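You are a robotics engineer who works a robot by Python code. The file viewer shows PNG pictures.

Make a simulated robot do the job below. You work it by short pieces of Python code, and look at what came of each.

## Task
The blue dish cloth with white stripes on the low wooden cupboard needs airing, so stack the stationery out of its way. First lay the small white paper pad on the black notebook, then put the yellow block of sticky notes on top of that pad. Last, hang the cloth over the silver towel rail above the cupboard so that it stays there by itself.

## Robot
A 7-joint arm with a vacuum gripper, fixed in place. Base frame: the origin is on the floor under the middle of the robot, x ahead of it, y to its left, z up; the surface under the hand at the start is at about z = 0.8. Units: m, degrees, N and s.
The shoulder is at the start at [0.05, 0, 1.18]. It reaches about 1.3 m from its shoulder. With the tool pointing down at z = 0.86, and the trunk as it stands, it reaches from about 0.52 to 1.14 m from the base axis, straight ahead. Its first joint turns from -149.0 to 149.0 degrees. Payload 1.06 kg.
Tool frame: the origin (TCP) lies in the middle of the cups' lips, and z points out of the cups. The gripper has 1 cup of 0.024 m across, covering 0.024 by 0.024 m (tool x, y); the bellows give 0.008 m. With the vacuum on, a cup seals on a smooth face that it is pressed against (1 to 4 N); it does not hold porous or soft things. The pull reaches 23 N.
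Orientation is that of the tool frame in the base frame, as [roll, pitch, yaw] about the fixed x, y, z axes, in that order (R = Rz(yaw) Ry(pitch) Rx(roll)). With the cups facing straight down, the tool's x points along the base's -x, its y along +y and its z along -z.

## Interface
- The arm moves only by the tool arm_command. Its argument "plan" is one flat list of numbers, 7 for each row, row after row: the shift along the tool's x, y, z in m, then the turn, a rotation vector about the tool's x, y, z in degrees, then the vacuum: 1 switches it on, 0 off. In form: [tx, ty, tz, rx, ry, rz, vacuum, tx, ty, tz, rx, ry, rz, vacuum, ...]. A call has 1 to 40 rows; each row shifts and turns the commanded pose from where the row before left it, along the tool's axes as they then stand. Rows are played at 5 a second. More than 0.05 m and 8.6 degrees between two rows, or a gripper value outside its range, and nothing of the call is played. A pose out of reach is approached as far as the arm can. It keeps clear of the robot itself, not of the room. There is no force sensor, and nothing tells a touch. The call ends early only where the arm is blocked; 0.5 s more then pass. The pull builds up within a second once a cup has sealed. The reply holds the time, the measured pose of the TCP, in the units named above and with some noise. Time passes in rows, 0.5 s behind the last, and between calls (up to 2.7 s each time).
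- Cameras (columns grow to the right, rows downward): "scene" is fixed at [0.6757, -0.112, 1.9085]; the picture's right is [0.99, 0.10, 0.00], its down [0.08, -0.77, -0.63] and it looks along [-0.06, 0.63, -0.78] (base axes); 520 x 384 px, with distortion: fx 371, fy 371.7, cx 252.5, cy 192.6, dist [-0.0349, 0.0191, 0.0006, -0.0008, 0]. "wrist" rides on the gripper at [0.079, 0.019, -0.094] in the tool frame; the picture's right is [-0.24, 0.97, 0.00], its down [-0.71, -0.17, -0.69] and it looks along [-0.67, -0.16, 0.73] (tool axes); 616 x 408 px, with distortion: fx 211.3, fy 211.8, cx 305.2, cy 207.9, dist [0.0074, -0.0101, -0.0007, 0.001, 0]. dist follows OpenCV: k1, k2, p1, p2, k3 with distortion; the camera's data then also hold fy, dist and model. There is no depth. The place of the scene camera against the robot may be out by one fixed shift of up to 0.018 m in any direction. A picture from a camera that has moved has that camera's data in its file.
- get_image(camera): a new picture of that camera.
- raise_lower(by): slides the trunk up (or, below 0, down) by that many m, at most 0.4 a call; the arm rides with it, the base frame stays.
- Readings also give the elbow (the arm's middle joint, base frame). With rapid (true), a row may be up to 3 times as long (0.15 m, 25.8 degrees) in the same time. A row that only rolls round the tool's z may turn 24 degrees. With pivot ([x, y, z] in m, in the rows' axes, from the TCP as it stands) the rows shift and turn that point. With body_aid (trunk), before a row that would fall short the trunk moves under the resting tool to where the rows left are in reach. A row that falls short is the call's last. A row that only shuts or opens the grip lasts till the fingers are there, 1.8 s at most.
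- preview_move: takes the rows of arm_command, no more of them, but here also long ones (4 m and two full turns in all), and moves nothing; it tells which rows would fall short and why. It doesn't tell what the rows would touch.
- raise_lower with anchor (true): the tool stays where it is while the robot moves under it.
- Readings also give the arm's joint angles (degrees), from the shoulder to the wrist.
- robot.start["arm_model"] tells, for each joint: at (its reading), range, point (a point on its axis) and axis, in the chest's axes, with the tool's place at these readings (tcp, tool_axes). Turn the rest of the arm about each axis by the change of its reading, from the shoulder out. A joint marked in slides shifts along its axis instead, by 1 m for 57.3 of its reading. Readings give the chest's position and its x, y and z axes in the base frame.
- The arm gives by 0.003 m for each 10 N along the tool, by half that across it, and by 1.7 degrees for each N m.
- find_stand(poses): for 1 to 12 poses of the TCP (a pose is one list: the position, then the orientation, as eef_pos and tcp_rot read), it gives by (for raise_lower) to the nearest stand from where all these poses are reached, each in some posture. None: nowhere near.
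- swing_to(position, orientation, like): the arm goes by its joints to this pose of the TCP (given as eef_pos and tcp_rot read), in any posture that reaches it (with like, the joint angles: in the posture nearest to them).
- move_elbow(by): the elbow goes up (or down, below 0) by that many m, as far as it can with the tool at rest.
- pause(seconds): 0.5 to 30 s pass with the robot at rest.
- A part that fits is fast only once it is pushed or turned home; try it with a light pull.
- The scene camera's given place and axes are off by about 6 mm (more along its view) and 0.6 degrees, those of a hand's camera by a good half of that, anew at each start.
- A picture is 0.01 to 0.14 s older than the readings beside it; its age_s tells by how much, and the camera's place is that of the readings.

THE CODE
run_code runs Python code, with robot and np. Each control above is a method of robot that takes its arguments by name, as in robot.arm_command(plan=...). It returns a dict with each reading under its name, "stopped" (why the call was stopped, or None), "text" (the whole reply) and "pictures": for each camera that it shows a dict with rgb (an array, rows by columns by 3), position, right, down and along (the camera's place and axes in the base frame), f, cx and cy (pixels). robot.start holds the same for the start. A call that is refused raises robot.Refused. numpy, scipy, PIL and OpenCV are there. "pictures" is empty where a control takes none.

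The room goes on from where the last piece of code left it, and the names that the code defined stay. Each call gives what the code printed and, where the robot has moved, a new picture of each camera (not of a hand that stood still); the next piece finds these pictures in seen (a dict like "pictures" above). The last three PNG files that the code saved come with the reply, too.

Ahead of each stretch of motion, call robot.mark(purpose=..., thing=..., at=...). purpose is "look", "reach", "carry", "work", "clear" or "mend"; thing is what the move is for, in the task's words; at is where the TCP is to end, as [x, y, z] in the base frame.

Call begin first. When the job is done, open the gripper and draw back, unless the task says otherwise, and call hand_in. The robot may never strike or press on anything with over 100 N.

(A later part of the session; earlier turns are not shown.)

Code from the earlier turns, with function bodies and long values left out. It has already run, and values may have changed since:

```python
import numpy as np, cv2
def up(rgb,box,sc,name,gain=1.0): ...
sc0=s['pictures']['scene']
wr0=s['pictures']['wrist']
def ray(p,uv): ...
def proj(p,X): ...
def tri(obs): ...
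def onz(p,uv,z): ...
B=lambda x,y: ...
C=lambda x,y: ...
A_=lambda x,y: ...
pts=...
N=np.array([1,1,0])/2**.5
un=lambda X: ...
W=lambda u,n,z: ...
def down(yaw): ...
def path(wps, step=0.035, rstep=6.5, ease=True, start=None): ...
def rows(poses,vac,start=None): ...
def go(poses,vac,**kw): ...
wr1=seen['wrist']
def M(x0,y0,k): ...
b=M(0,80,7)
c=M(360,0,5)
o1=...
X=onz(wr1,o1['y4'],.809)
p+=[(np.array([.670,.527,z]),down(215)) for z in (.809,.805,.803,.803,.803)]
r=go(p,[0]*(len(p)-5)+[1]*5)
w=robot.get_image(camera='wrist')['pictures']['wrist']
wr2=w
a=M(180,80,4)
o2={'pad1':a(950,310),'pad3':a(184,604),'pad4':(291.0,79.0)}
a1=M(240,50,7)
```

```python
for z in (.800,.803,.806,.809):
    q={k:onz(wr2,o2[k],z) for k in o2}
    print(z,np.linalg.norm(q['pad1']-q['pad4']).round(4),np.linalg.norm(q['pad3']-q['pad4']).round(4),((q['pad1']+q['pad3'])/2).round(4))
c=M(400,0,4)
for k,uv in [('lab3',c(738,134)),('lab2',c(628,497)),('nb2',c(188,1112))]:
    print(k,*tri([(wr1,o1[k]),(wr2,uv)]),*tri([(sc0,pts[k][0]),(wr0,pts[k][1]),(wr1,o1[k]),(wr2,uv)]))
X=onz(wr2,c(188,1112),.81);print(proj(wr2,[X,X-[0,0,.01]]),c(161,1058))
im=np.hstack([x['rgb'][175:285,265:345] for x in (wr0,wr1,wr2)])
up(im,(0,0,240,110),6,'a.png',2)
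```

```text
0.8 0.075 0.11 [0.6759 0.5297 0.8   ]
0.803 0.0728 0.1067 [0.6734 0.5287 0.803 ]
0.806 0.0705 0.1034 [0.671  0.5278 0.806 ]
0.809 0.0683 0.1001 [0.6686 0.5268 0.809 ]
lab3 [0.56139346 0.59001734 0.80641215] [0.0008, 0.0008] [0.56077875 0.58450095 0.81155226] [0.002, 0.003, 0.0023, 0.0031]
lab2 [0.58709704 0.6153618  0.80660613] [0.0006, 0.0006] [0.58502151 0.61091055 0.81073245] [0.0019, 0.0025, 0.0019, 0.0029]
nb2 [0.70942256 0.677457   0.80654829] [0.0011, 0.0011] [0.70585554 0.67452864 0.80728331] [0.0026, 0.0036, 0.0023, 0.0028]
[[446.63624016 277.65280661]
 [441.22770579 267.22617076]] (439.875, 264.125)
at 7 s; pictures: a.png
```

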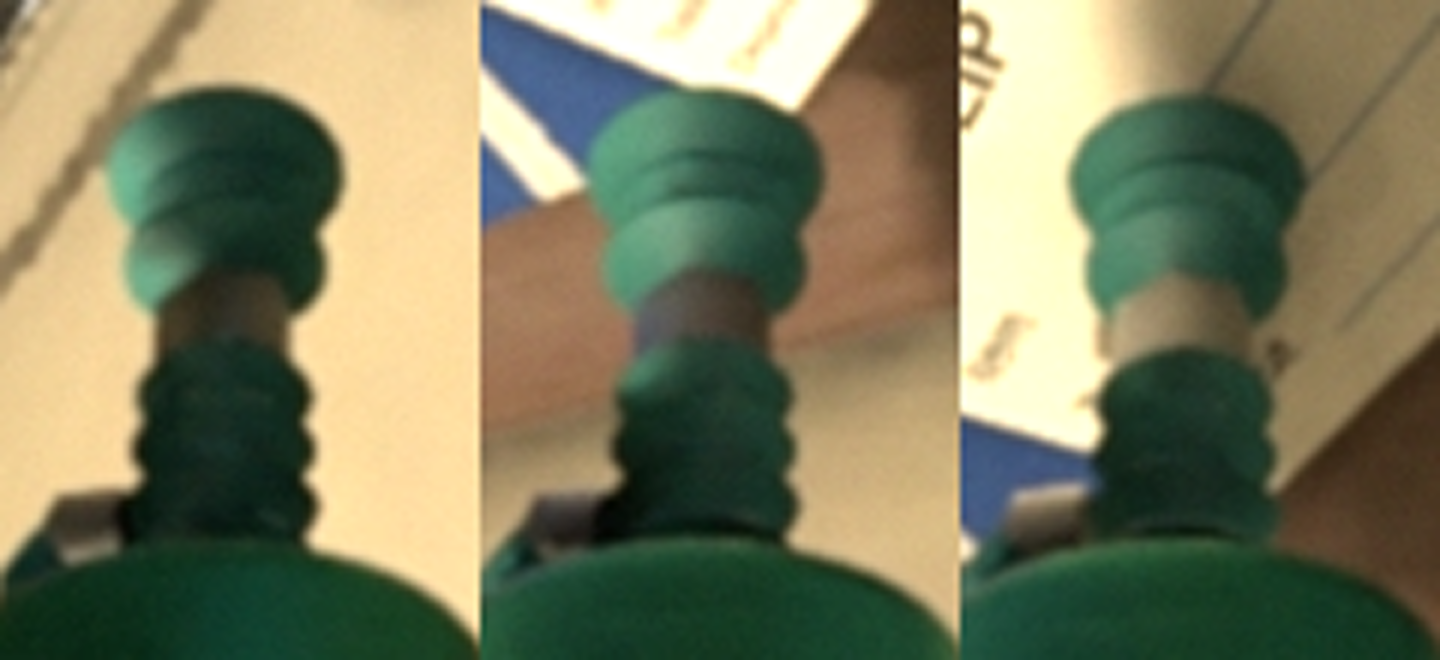

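```python
p=[(np.array([.670,.527,z]),down(215)) for z in (.801,.801,.801,.801)]
robot.mark(purpose='carry',thing='small white paper pad',at=[0.585,0.655,0.818])
p+=[(np.array([.670,.527,z]),down(215)) for z in (.806,.818,.834,.845)]
r=go(p,1)
```

```text
t 9.1 stopped None pos [0.6701, 0.5274, 0.8453] err [0.0001 0.0004 0.0003] rot err 0.22 q [-40.4, 80.1, 9.1, 10.8, -0.2, -80.2, 5.5]
at 9 s; pictures: scene, wrist
```

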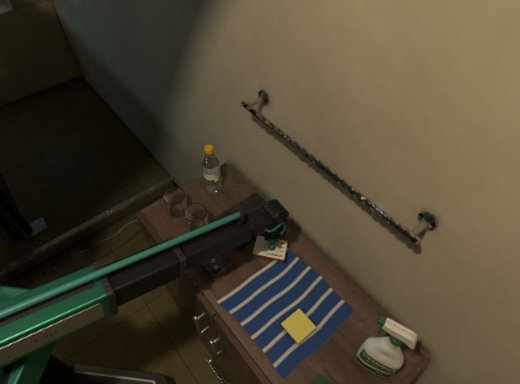

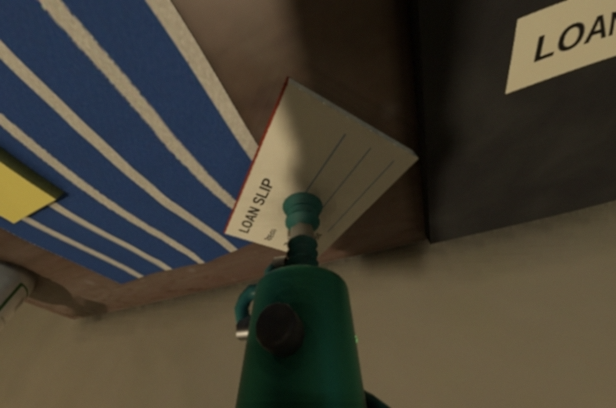

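```python
p=path([((0.625,0.59,0.852),down(241)),((0.581,0.652,0.838),down(266.7)),((0.579,0.655,0.822),down(266.7))],step=.03)
p+=[(np.array([.579,.655,z]),down(266.7)) for z in (.818,.815,.815)]
r=go(p,1)
w=robot.get_image(camera='wrist')['pictures']['wrist']
im=np.hstack([x['rgb'][175:285,265:345] for x in (wr1,seen['wrist'],w)])
up(im,(0,0,240,110),6,'a.png',2)
up(w['rgb'],(100,0,500,320),3,'b.png',1.5)
```

```text
t 12.0 stopped None pos [0.5777, 0.6555, 0.8182] err [-0.0013  0.0005  0.0032] rot err 0.24 q [-51.1, 78.7, 10.0, 11.7, 0.1, -78.6, -35.4]
at 12 s; pictures: scene, wrist, a.png, b.png
```

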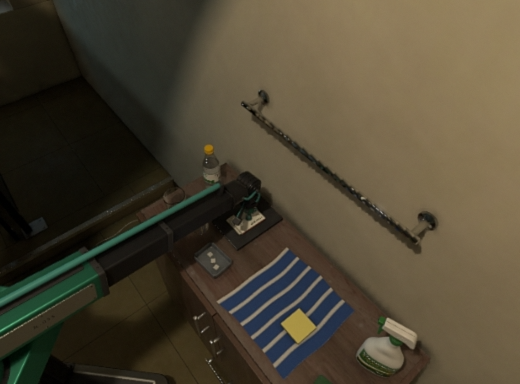

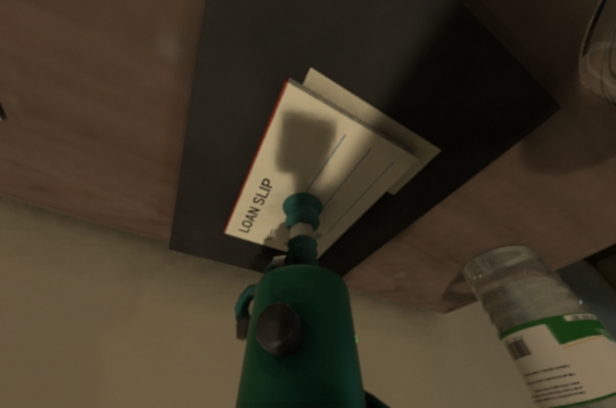

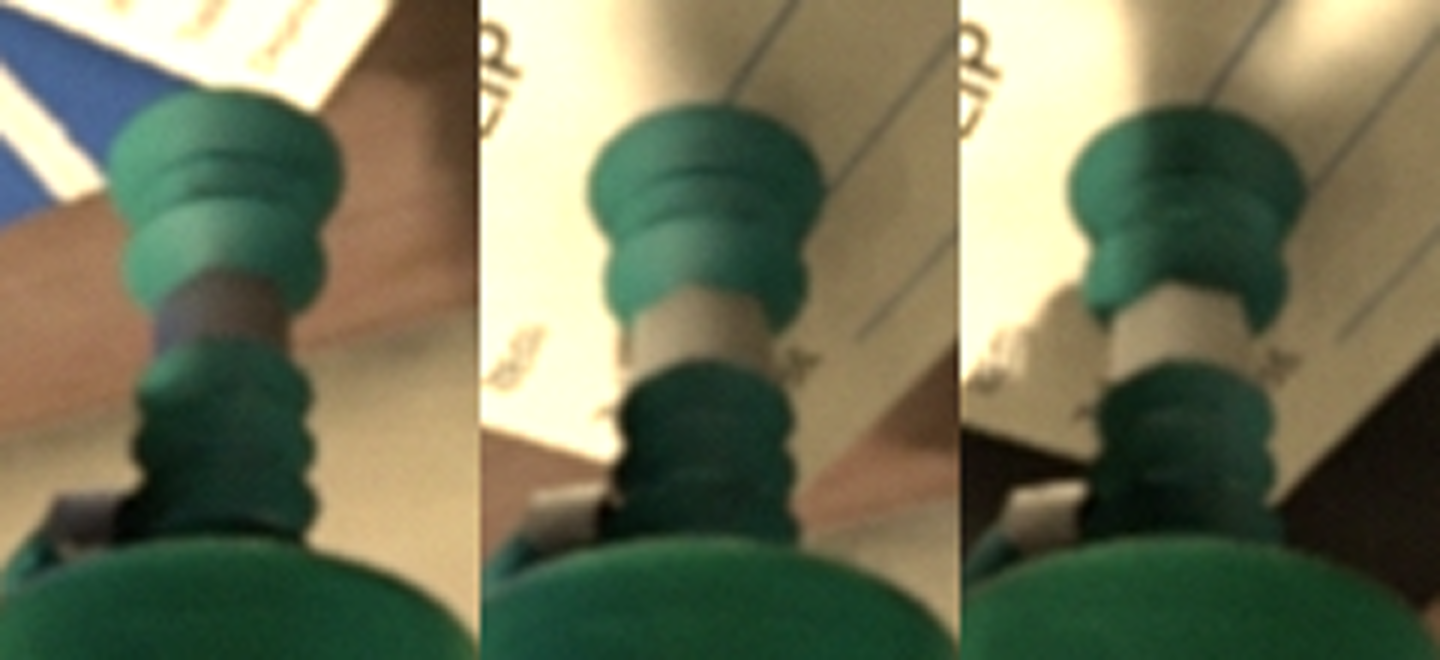

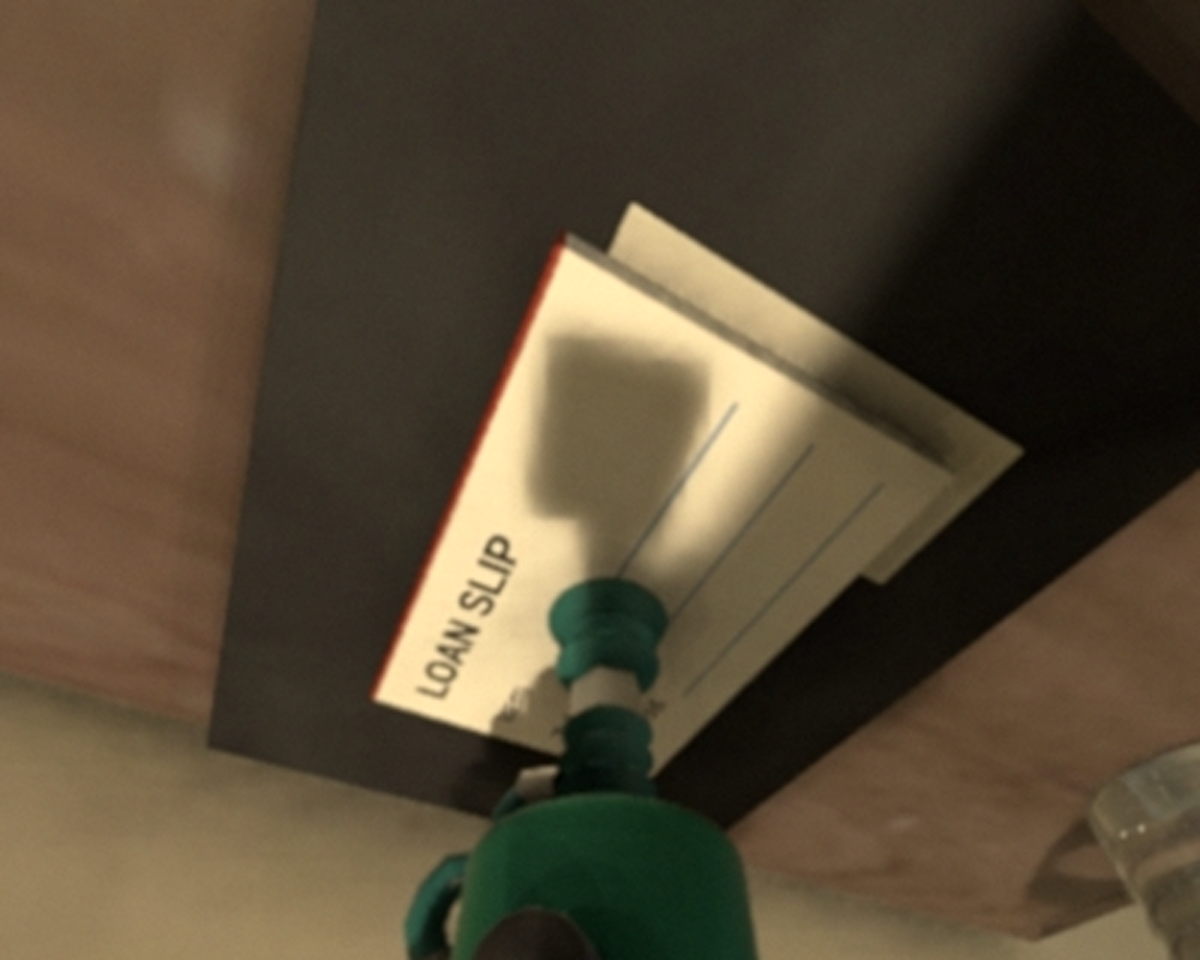

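```python
robot.mark(purpose='clear',thing='small white paper pad',at=[0.579,0.655,0.84])
Y=266.7
p=[(np.array([.579,.655,z]),down(Y)) for z in (.816,.817,.819,.826,.84)]
go(p,0)
robot.mark(purpose='reach',thing='yellow block of sticky notes',at=[0.776,0.291,0.812])
p=path([((0.60,0.615,0.875),down(Y)),((0.70,0.43,0.89),down(Y)),((0.774,0.294,0.86),down(Y))],step=.04)
r=go(p,0)
```

```text
t 13.9 stopped None pos [0.5799, 0.6546, 0.8387] err [ 0.0009 -0.0004 -0.0013] rot err 0.24 q [-51.0, 80.0, 9.9, 11.6, 0.0, -79.9, -35.5]
t 17.0 stopped None pos [0.7737, 0.2948, 0.857] err [-0.0003  0.0008 -0.003 ] rot err 0.24 q [-22.1, 80.6, 8.2, 9.7, 0.1, -80.5, -64.5]
at 17 s; pictures: scene, wrist
```

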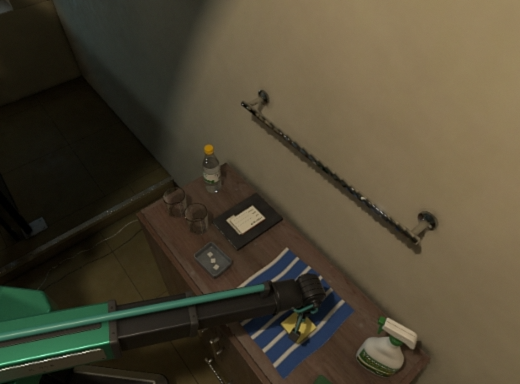

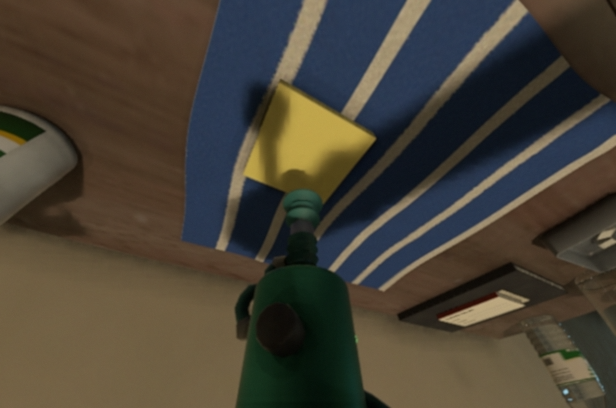

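```python
wr3=seen['wrist'];sc3=seen['scene']
up(wr3['rgb'],(230,70,390,230),7,'a.png',1.4)
up(sc3['rgb'],(200,180,360,380),6,'b.png',1.6)
print(wr3['position'],wr3['age_s'])
```

```text
[0.7507 0.2164 0.9514] 0.018
at 17 s; pictures: a.png, b.png
```

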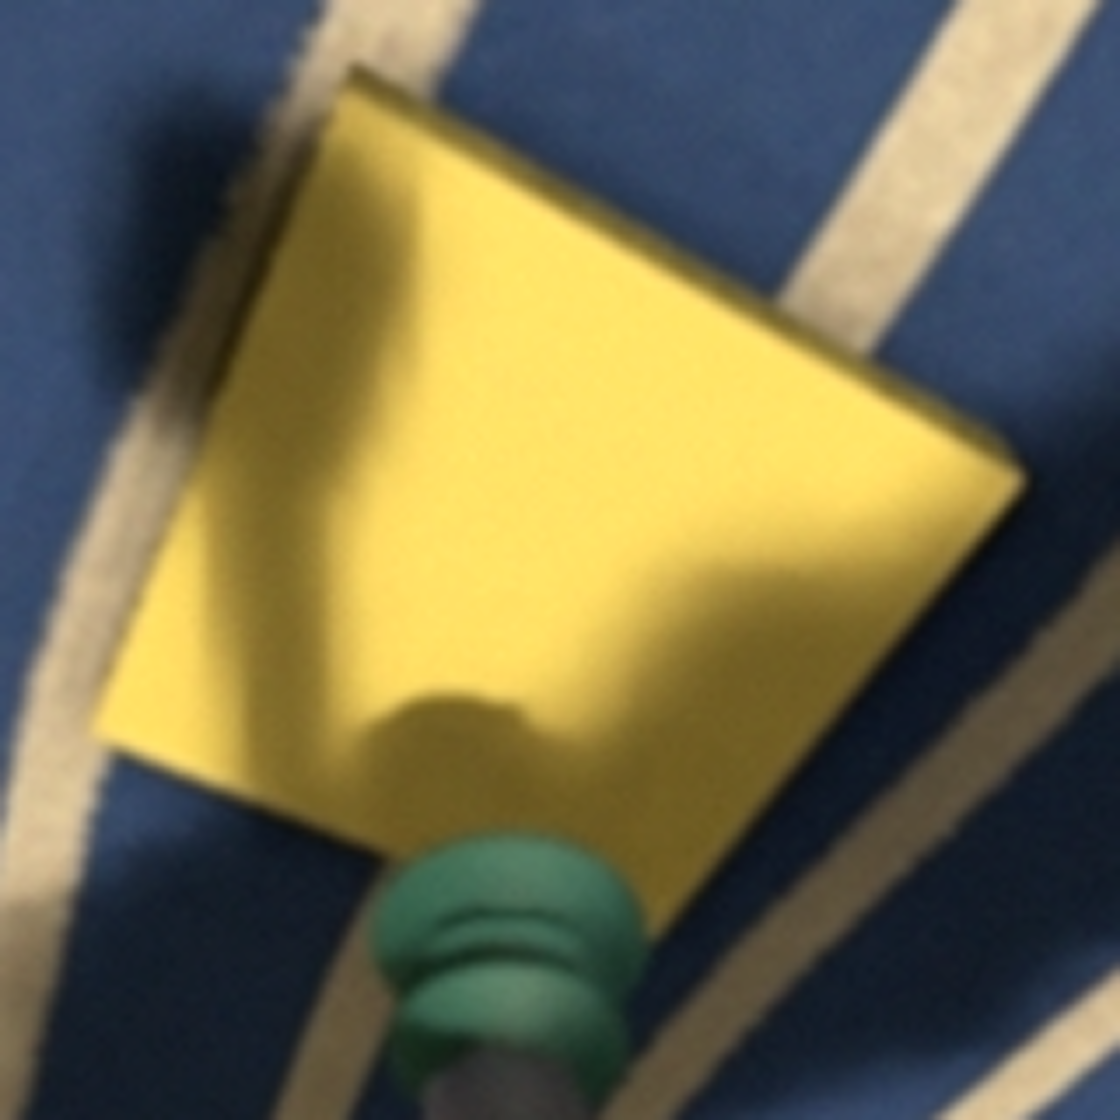

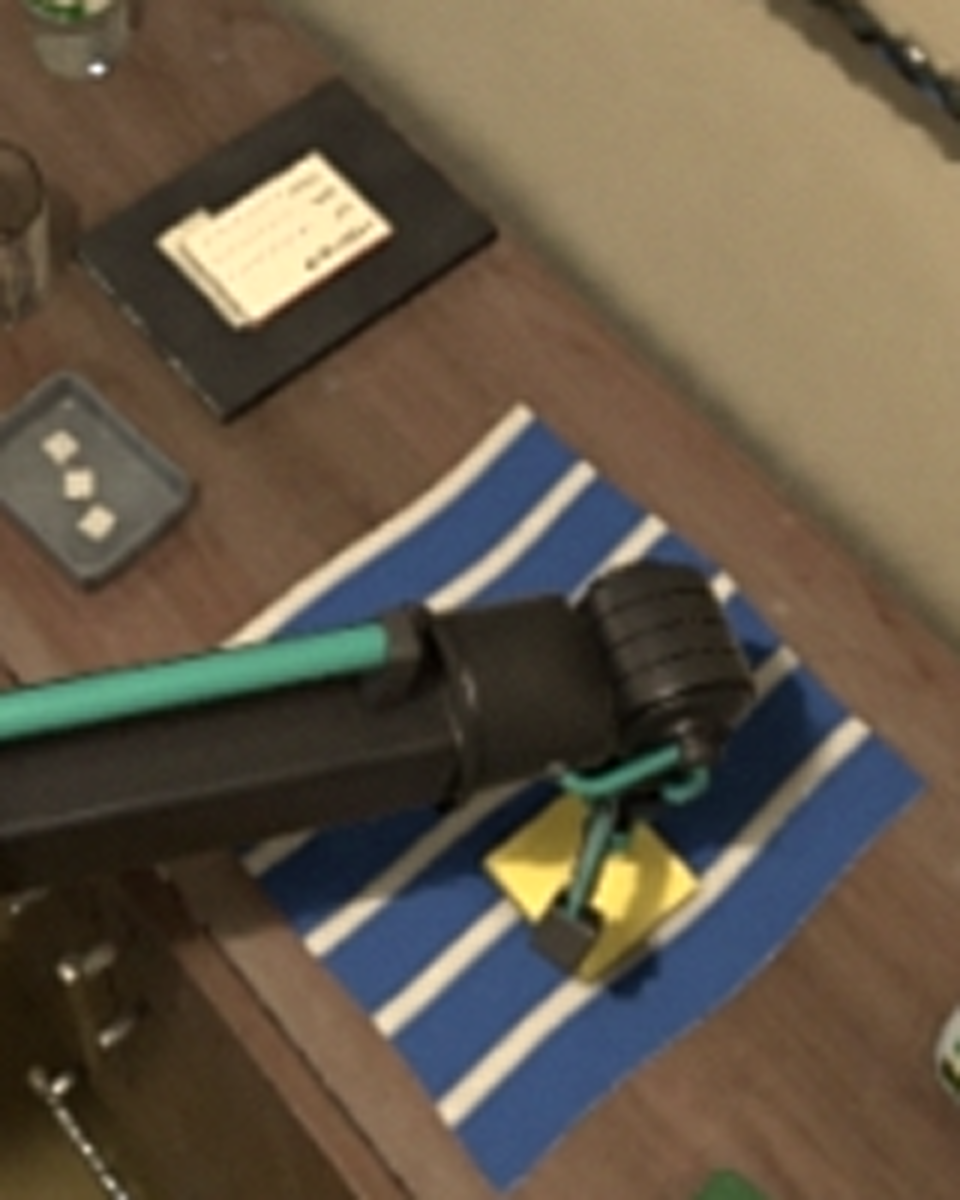

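```python
a=M(230,70,7)
o3={'y3':a(345,88),'y4':a(1028,480),'y2':a(90,733)}
for k in o3: print(k,*tri([(wr1,o1[k]),(wr3,o3[k])]))
for z in (.807,.810,.813):
    q={k:onz(wr3,o3[k],z) for k in o3}
    print(z,np.linalg.norm(q['y3']-q['y4']).round(4),np.linalg.norm(q['y3']-q['y2']).round(4),((q['y2']+q['y4'])/2).round(4),np.degrees(np.arctan2(*(q['y2']-q['y3'])[[1,0]])))
# pad in the cup
q={k:onz(w,o2[k],.8205) for k in o2};print((q['pad1']+q['pad3'])/2,np.degrees(np.arctan2(*(q['pad3']-q['pad4'])[[1,0]])))
q={k:onz(wr2,o2[k],.8074) for k in o2};print((q['pad1']+q['pad3'])/2,np.linalg.norm(q['pad1']-q['pad4']).round(4),np.linalg.norm(q['pad3']-q['pad4']).round(4))
```

```text
y3 [0.77388614 0.24179867 0.8121381 ] [0.0005, 0.0005]
y4 [0.72189557 0.29390949 0.81079045] [0.0005, 0.0005]
y2 [0.82642179 0.29376646 0.81139195] [0.0004, 0.0004]
0.807 0.0756 0.075 [0.7749 0.2961 0.807 ] 44.87080380175722
0.81 0.0741 0.0734 [0.7744 0.2944 0.81  ] 44.87080380175725
0.813 0.0725 0.0718 [0.7739 0.2928 0.813 ] 44.87080380175725
[0.5776652  0.65493364 0.8205    ] 44.504157233579704
[0.66986039 0.52732676 0.8074    ] 0.0695 0.1019
at 17 s; pictures: none, as the robot has not moved
```

```python
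robot.mark(purpose='reach',thing='yellow block of sticky notes',at=[0.774,0.293,0.807])
p=[(np.array([.774,.293,z]),down(Y)) for z in (.850,.834,.821,.814,.809,.807,.807,.807,.807)]
r=go(p,[0,0,0,1,1,1,1,1,1])
w=robot.get_image(camera='wrist')['pictures']['wrist']
robot.mark(purpose='carry',thing='yellow block of sticky notes',at=[0.578,0.655,0.829])
p=[(np.array([.774,.293,z]),down(Y)) for z in (.813,.825,.842,.855)]
r=go(p,1)
w2=robot.get_image(camera='wrist')['pictures']['wrist']
im=np.hstack([x['rgb'][175:285,265:345] for x in (wr3,w,w2)])
up(im,(0,0,240,110),6,'a.png',2)
```

```text
t 18.9 stopped None pos [0.7739, 0.293, 0.8104] err [-0.0001  0.      0.0034] rot err 0.22 q [-21.9, 77.2, 8.5, 10.0, 0.1, -77.0, -64.6]
t 20.1 stopped None pos [0.7714, 0.2942, 0.8532] err [-0.0026  0.0012 -0.0018] rot err 0.22 q [-22.1, 80.3, 8.2, 9.6, 0.1, -80.2, -64.4]
at 20 s; pictures: scene, wrist, a.png
```

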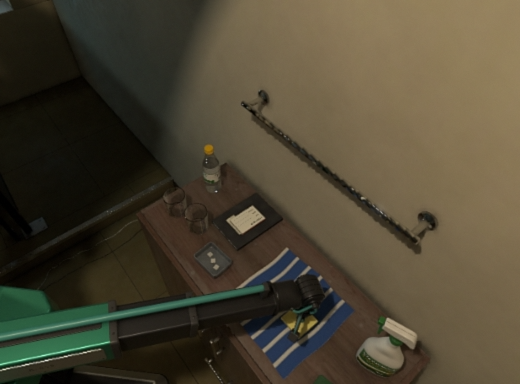

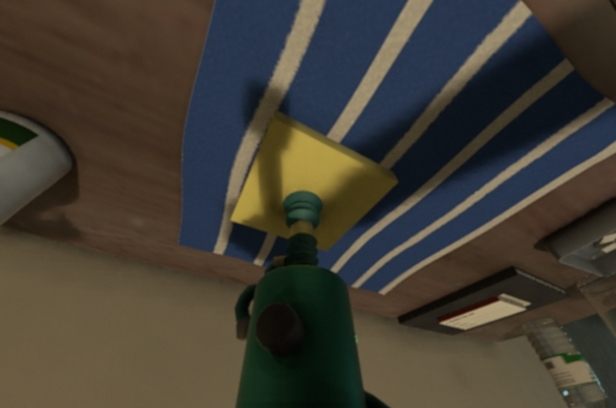

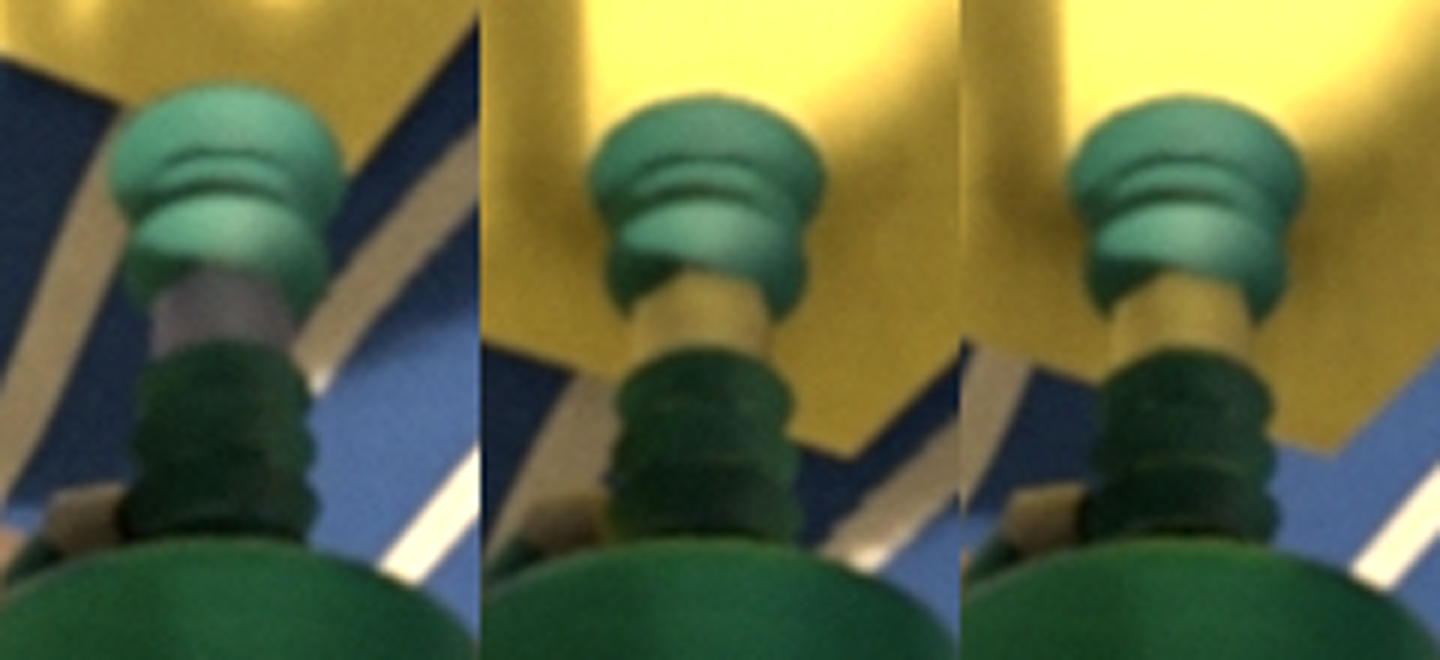

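```python
p=path([((0.70,0.43,0.875),down(Y)),((0.595,0.63,0.865),down(Y)),((0.5785,0.655,0.838),down(Y))],step=.04)
p+=[(np.array([.5785,.655,z]),down(Y)) for z in (.832,.828,.826,.826)]
r=go(p,1)
w3=robot.get_image(camera='wrist')['pictures']['wrist']
im=np.hstack([x['rgb'][175:285,265:345] for x in (wr3,w2,w3)])
up(im,(0,0,240,110),6,'a.png',2)
up(w3['rgb'],(100,0,500,320),3,'b.png',1.5)
```

```text
t 23.6 stopped None pos [0.576, 0.6562, 0.8298] err [-0.0025  0.0012  0.0038] rot err 0.28 q [-51.3, 79.4, 10.1, 11.4, 0.0, -79.2, -35.3]
at 24 s; pictures: scene, wrist, a.png, b.png
```

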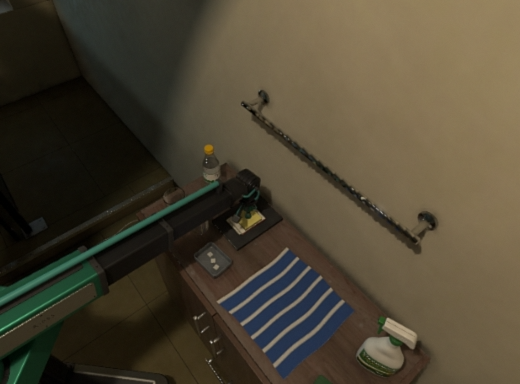

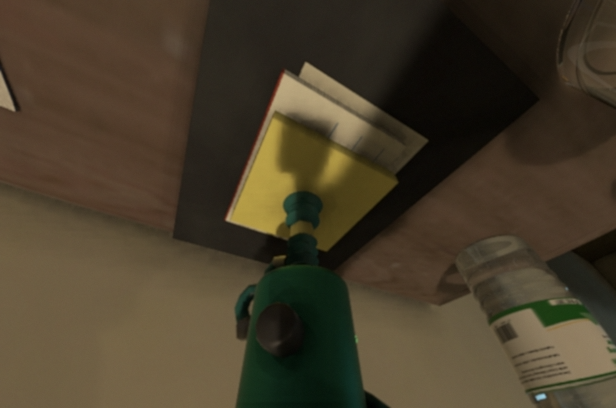

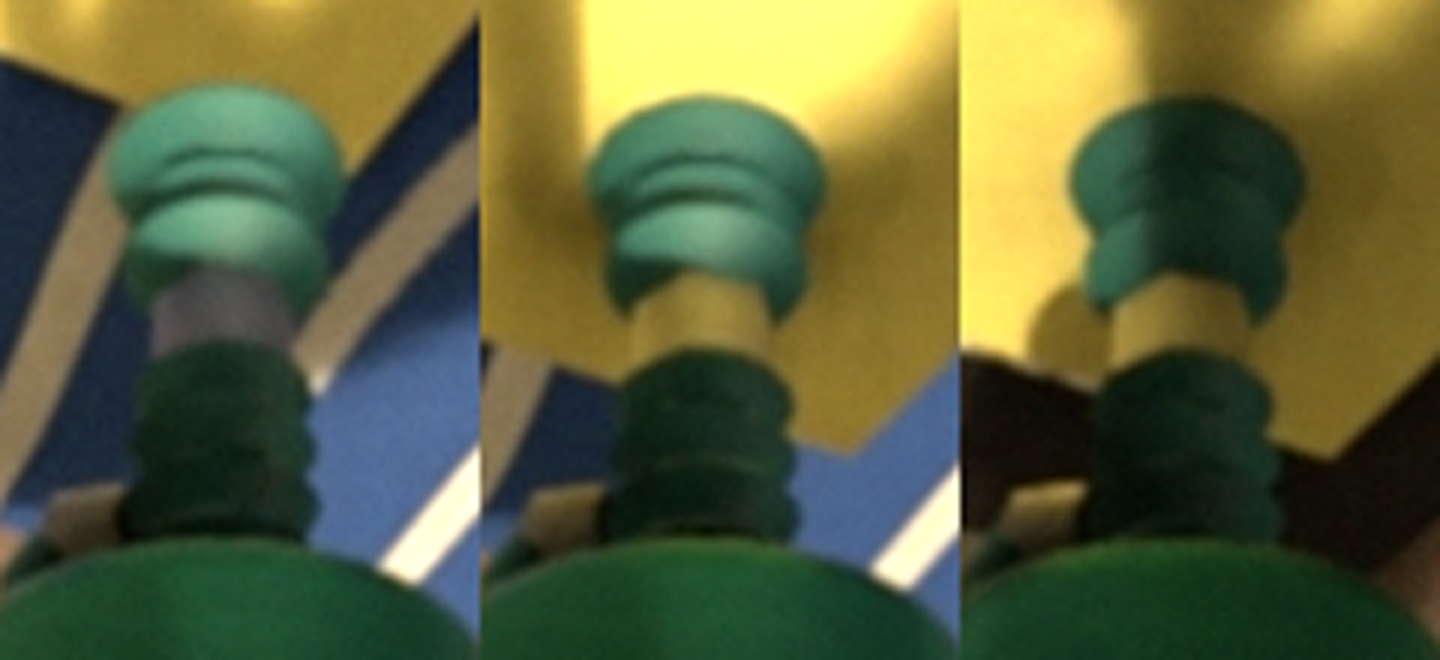

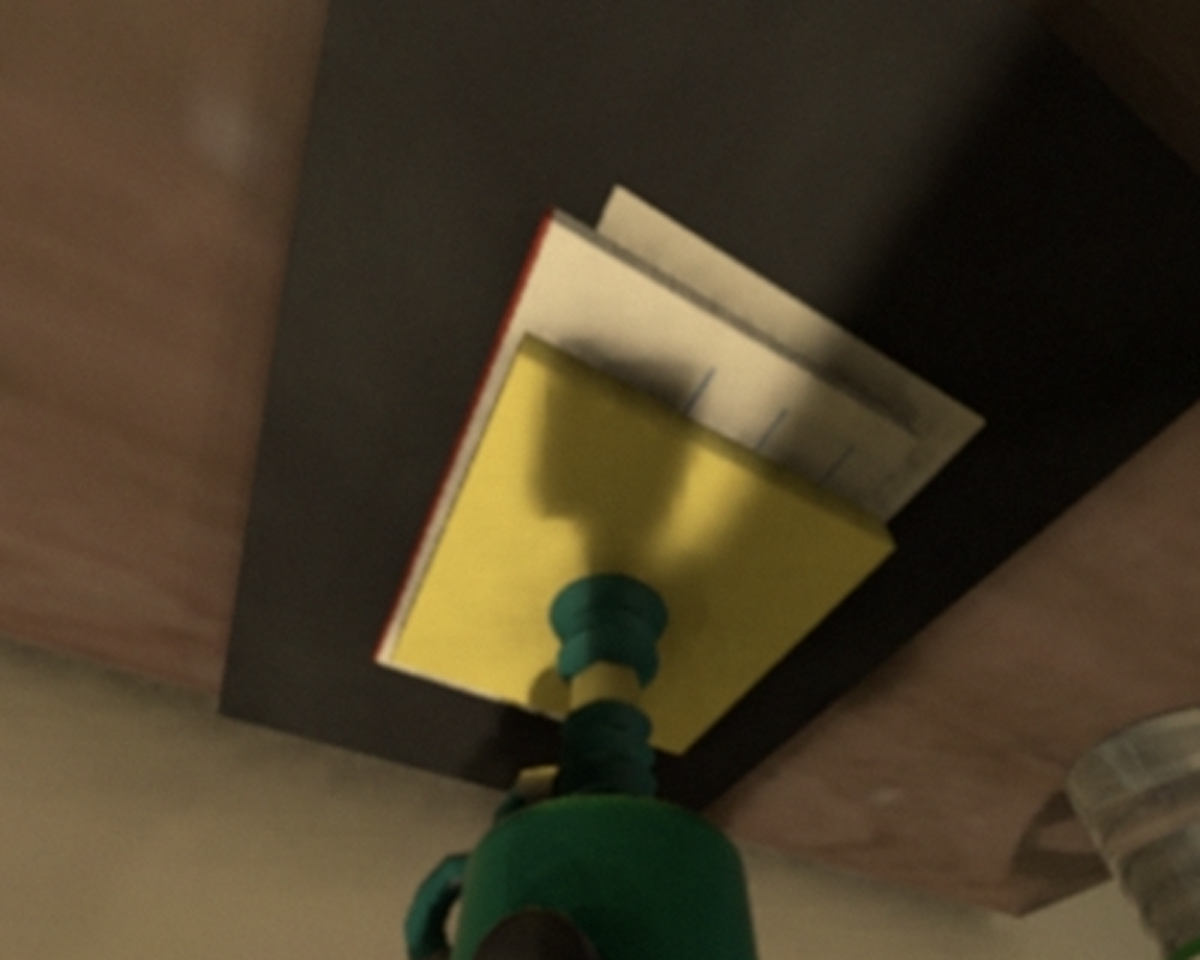

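```python
robot.mark(purpose='clear',thing='yellow block of sticky notes',at=[0.61,0.58,0.90])
p=[(np.array([.5785,.655,z]),down(Y)) for z in (.827,.828,.830,.837,.852)]+[(np.array(x),down(Y)) for x in ((.584,.642,.875),(.598,.61,.894),(.61,.585,.90),(.612,.58,.90))]
r=go(p,0)
sc4=robot.get_image(camera='scene')['pictures']['scene']
up(sc4['rgb'],(180,160,400,384),5,'b.png',1.6)
```

```text
t 26.2 stopped None pos [0.6127, 0.5793, 0.8977] err [ 0.0007 -0.0007 -0.0023] rot err 0.25 q [-45.8, 83.7, 8.9, 10.1, 0.1, -83.4, -40.7]
at 26 s; pictures: scene, wrist, b.png
```

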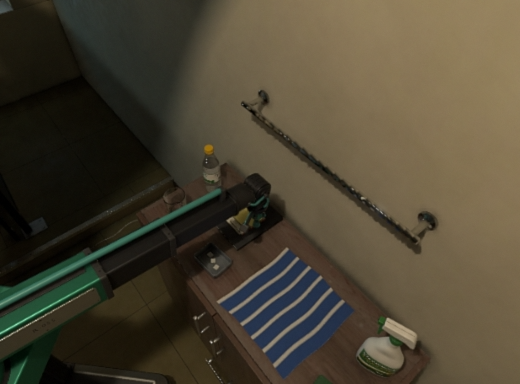

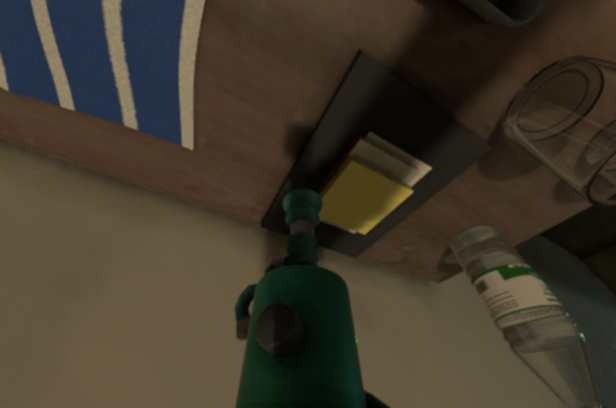

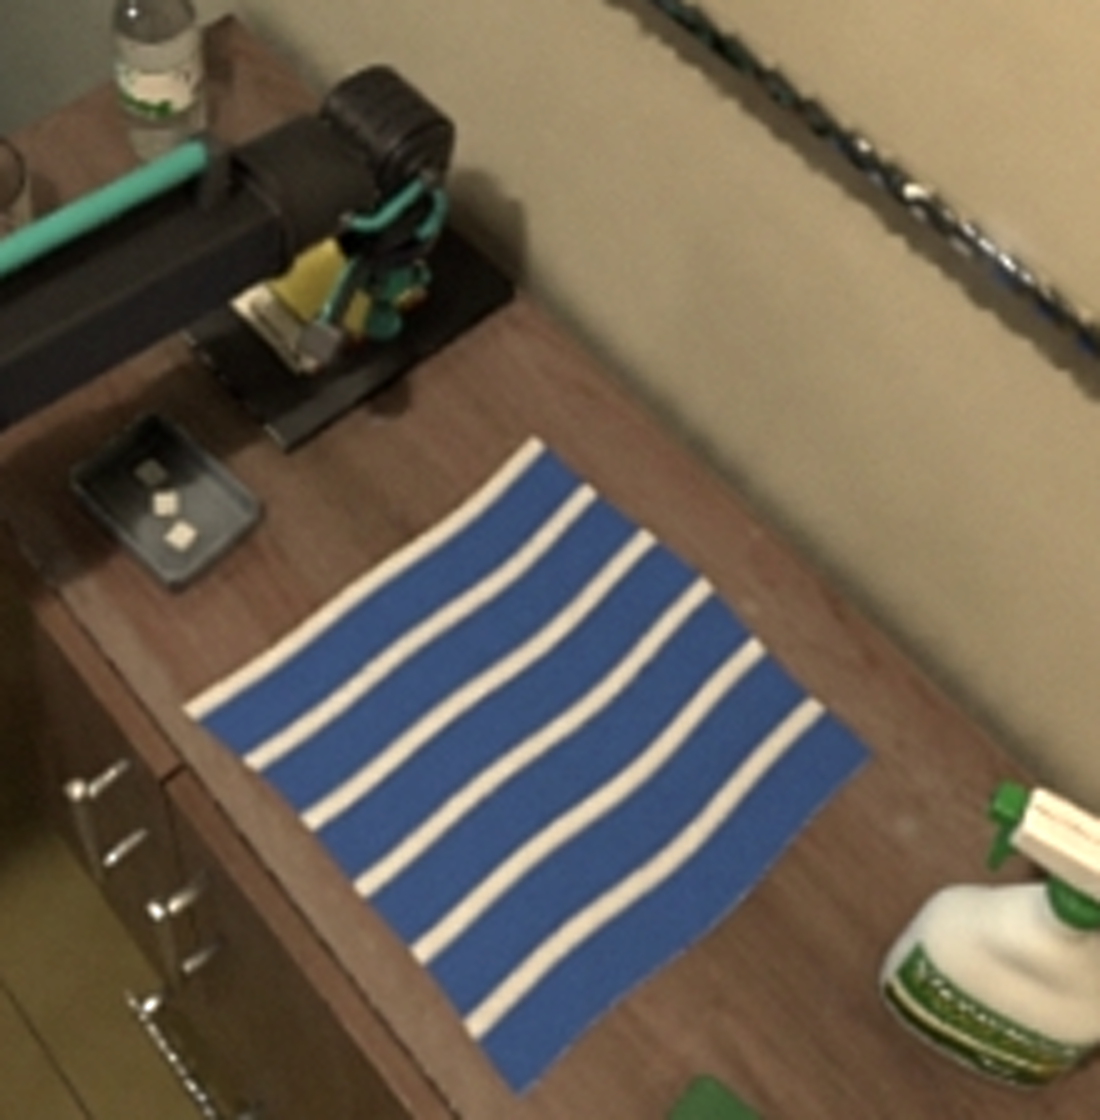

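```python
def onn(p,uv,n):
    o,d=ray(p,uv);return o+d*(n-o@N)/(d@N)
for a_,b_ in [(A_(586,953),C(95,236)),(A_(636,1025),C(88,351))]:
    X,e=tri([(sc0,a_),(wr0,b_)]);print('handle top',un(X),e)
for uv in [A_(606,996),A_(650,1065),A_(625,1083),A_(675,1150)]:
    print(un(onn(sc0,uv,.54)))
b=M(180,160,5)
for uv in [(184,710),(540,436),(874,750),(520,1095)]: print('cloth',un(onz(sc4,b(*uv),.801)))
up(sc4['rgb'],(150,250,310,384),8,'a.png',2.4)
up(sc0['rgb'],(205,0,275,65),14,'b.png',2.2)
up(wr0['rgb'],(120,0,200,220),6,'c.png',1.8)
```

```text
handle top [0.1066 0.5295 0.7516] [0.001, 0.001]
handle top [0.1988 0.5282 0.7455] [0.0009, 0.0009]
[0.0967 0.54   0.5745]
[0.1794 0.54   0.5227]
[0.0536 0.54   0.0711]
[0.1891 0.54   0.1152]
cloth [0.1269 0.6041 0.801 ]
cloth [0.1218 0.9089 0.801 ]
cloth [0.4164 0.9176 0.801 ]
cloth [0.4233 0.618  0.801 ]
at 26 s; pictures: a.png, b.png, c.png
```

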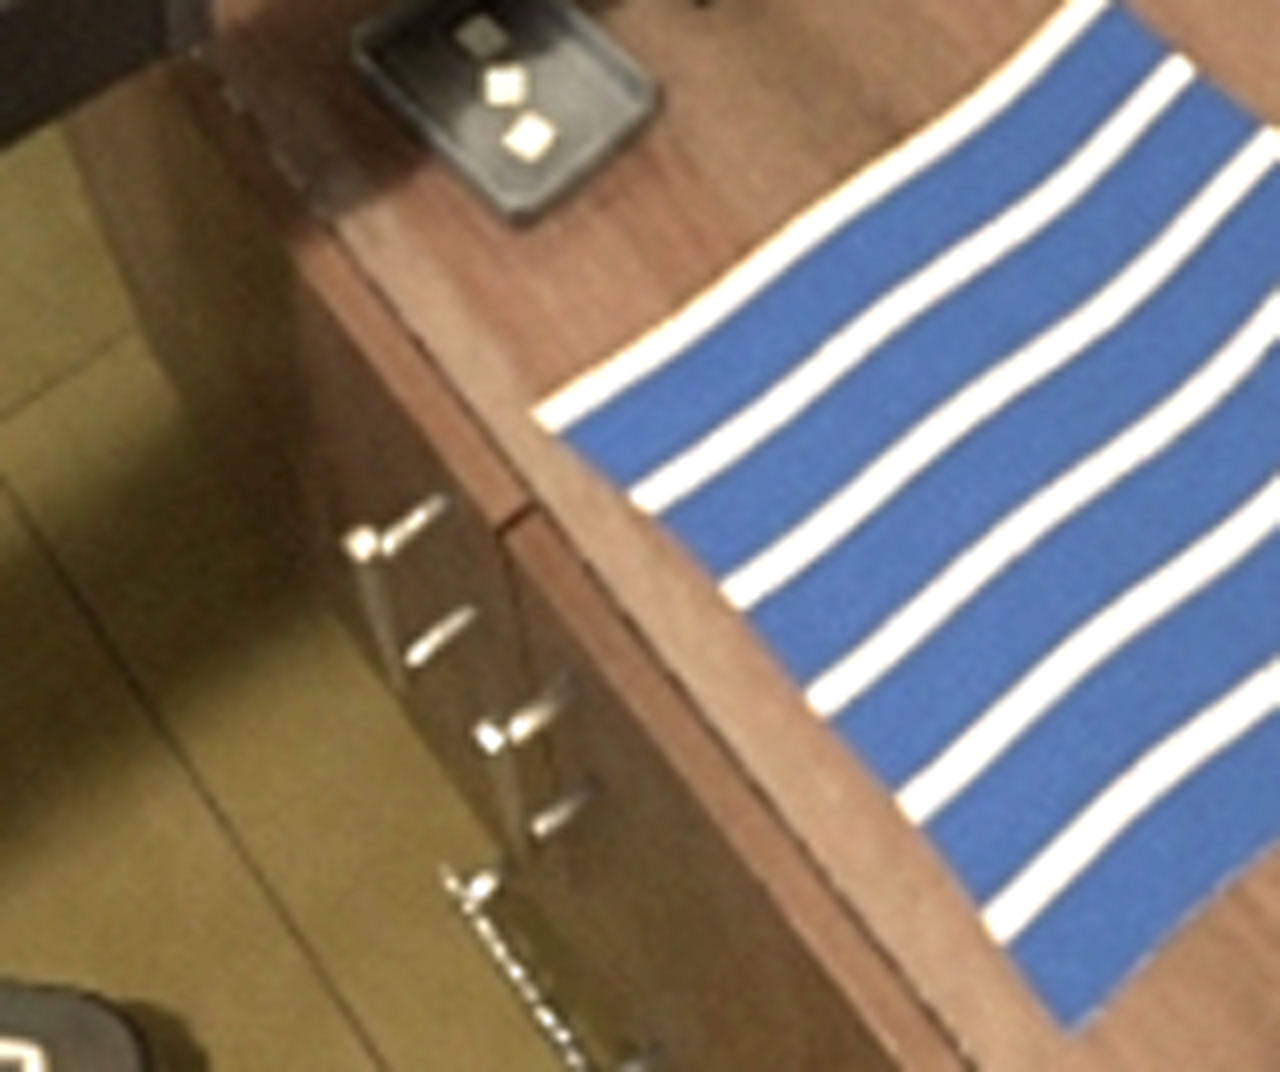

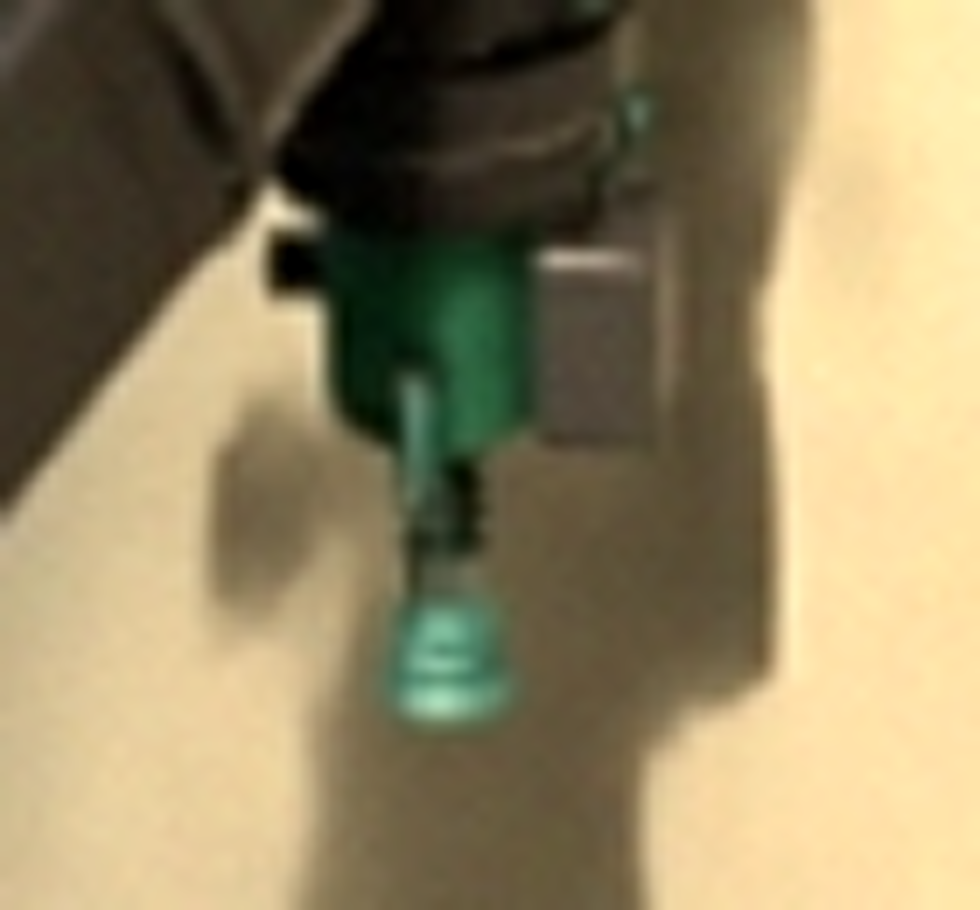

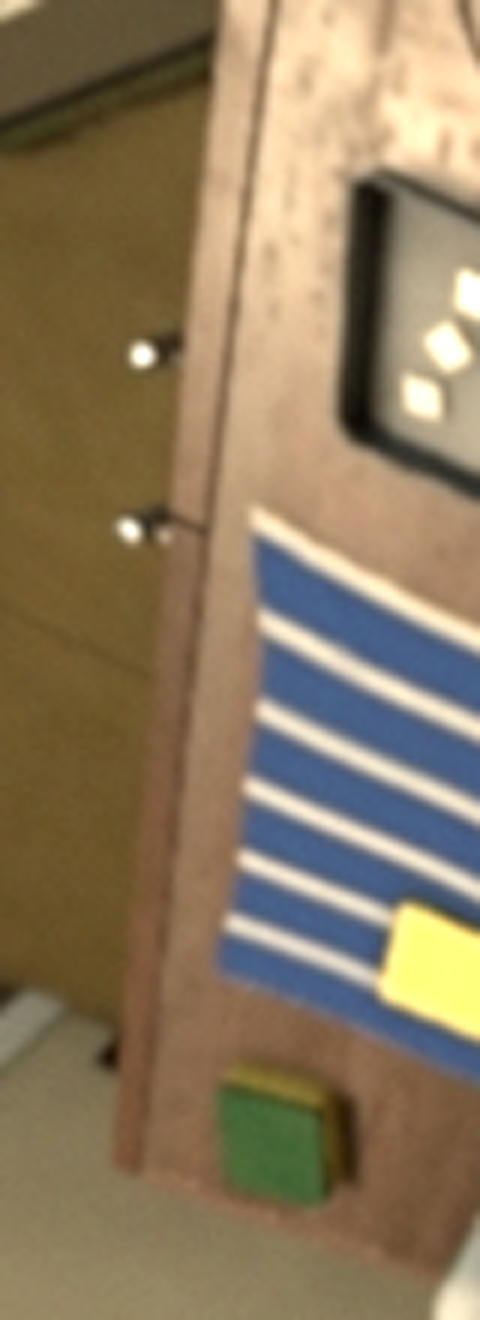

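```python
robot.mark(purpose='reach',thing='blue dish cloth',at=list(W(.275,.762,.798)))
p=path([(W(.17,.80,.885),down(Y)),(W(.268,.765,.84),down(Y)),(W(.275,.762,.813),down(Y))],step=.04)
p+=[(W(.275,.762,z),down(Y)) for z in (.805,.800,.797,.797)]
r=go(p,0)
def cupcmp(*ps):
    im=np.hstack([x['rgb'][175:285,265:345] for x in ps]); up(im,(0,0,80*len(ps),110),6,'cup.png',2)
w4=robot.get_image(camera='wrist')['pictures']['wrist']
cupcmp(wr3,w3,w4)
```

```text
t 29.3 stopped None pos [0.7326, 0.3433, 0.7961] err [-0.0007 -0.0011 -0.0009] rot err 0.3 q [-26.7, 76.0, 8.2, 9.4, 0.1, -75.7, -59.9]
at 29 s; pictures: scene, wrist, cup.png
```

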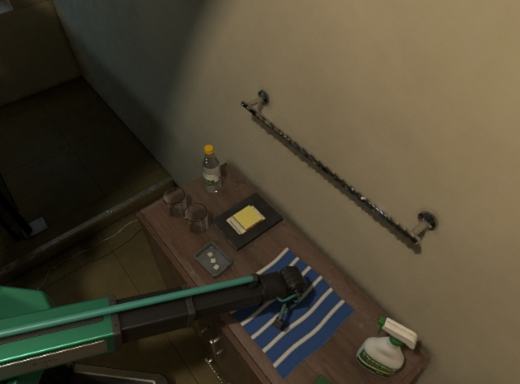

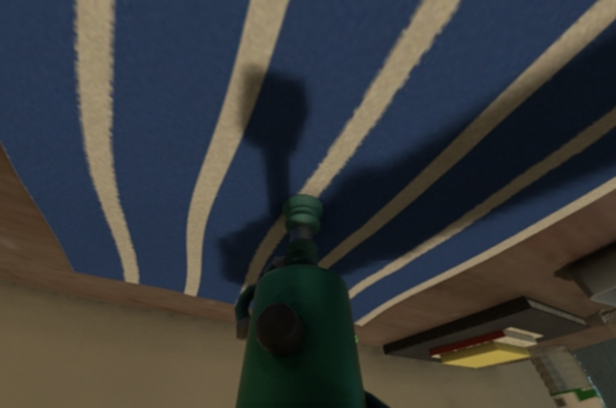

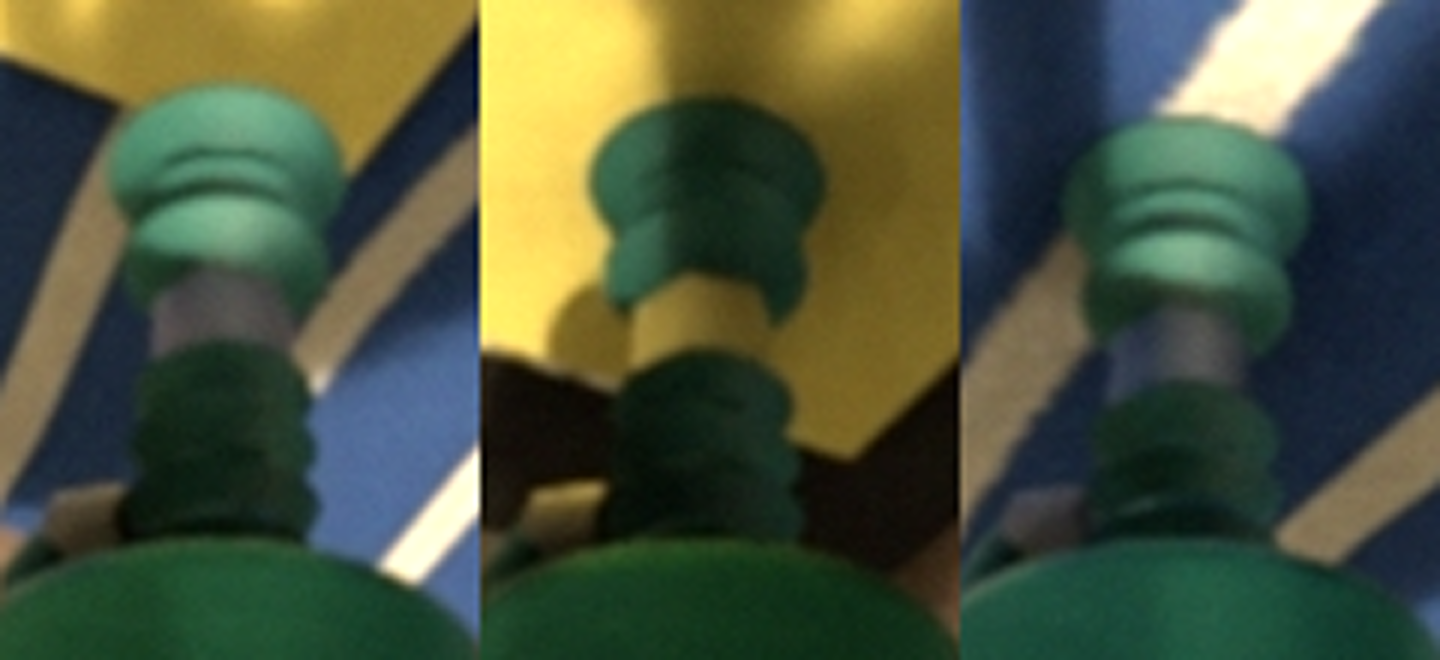

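```python
robot.mark(purpose='work',thing='blue dish cloth',at=list(W(.275,.60,.798)))
p=[(W(.275,n,.7975),down(Y)) for n in (.758,.750,.740,.730,.720,.712)]
r=go(p,0)
w5=robot.get_image(camera='wrist')['pictures']['wrist'];sc5=robot.get_image(camera='scene')['pictures']['scene']
cupcmp(wr3,w4,w5)
up(sc5['rgb'],(180,220,380,384),6,'b.png',1.7)
```

```text
t 30.9 stopped None pos [0.6972, 0.3113, 0.7977] err [-0.0007  0.0023  0.0002] rot err 0.35 q [-25.6, 75.2, 6.9, 8.1, 0.1, -74.9, -61.0]
at 31 s; pictures: scene, wrist, cup.png, b.png
```

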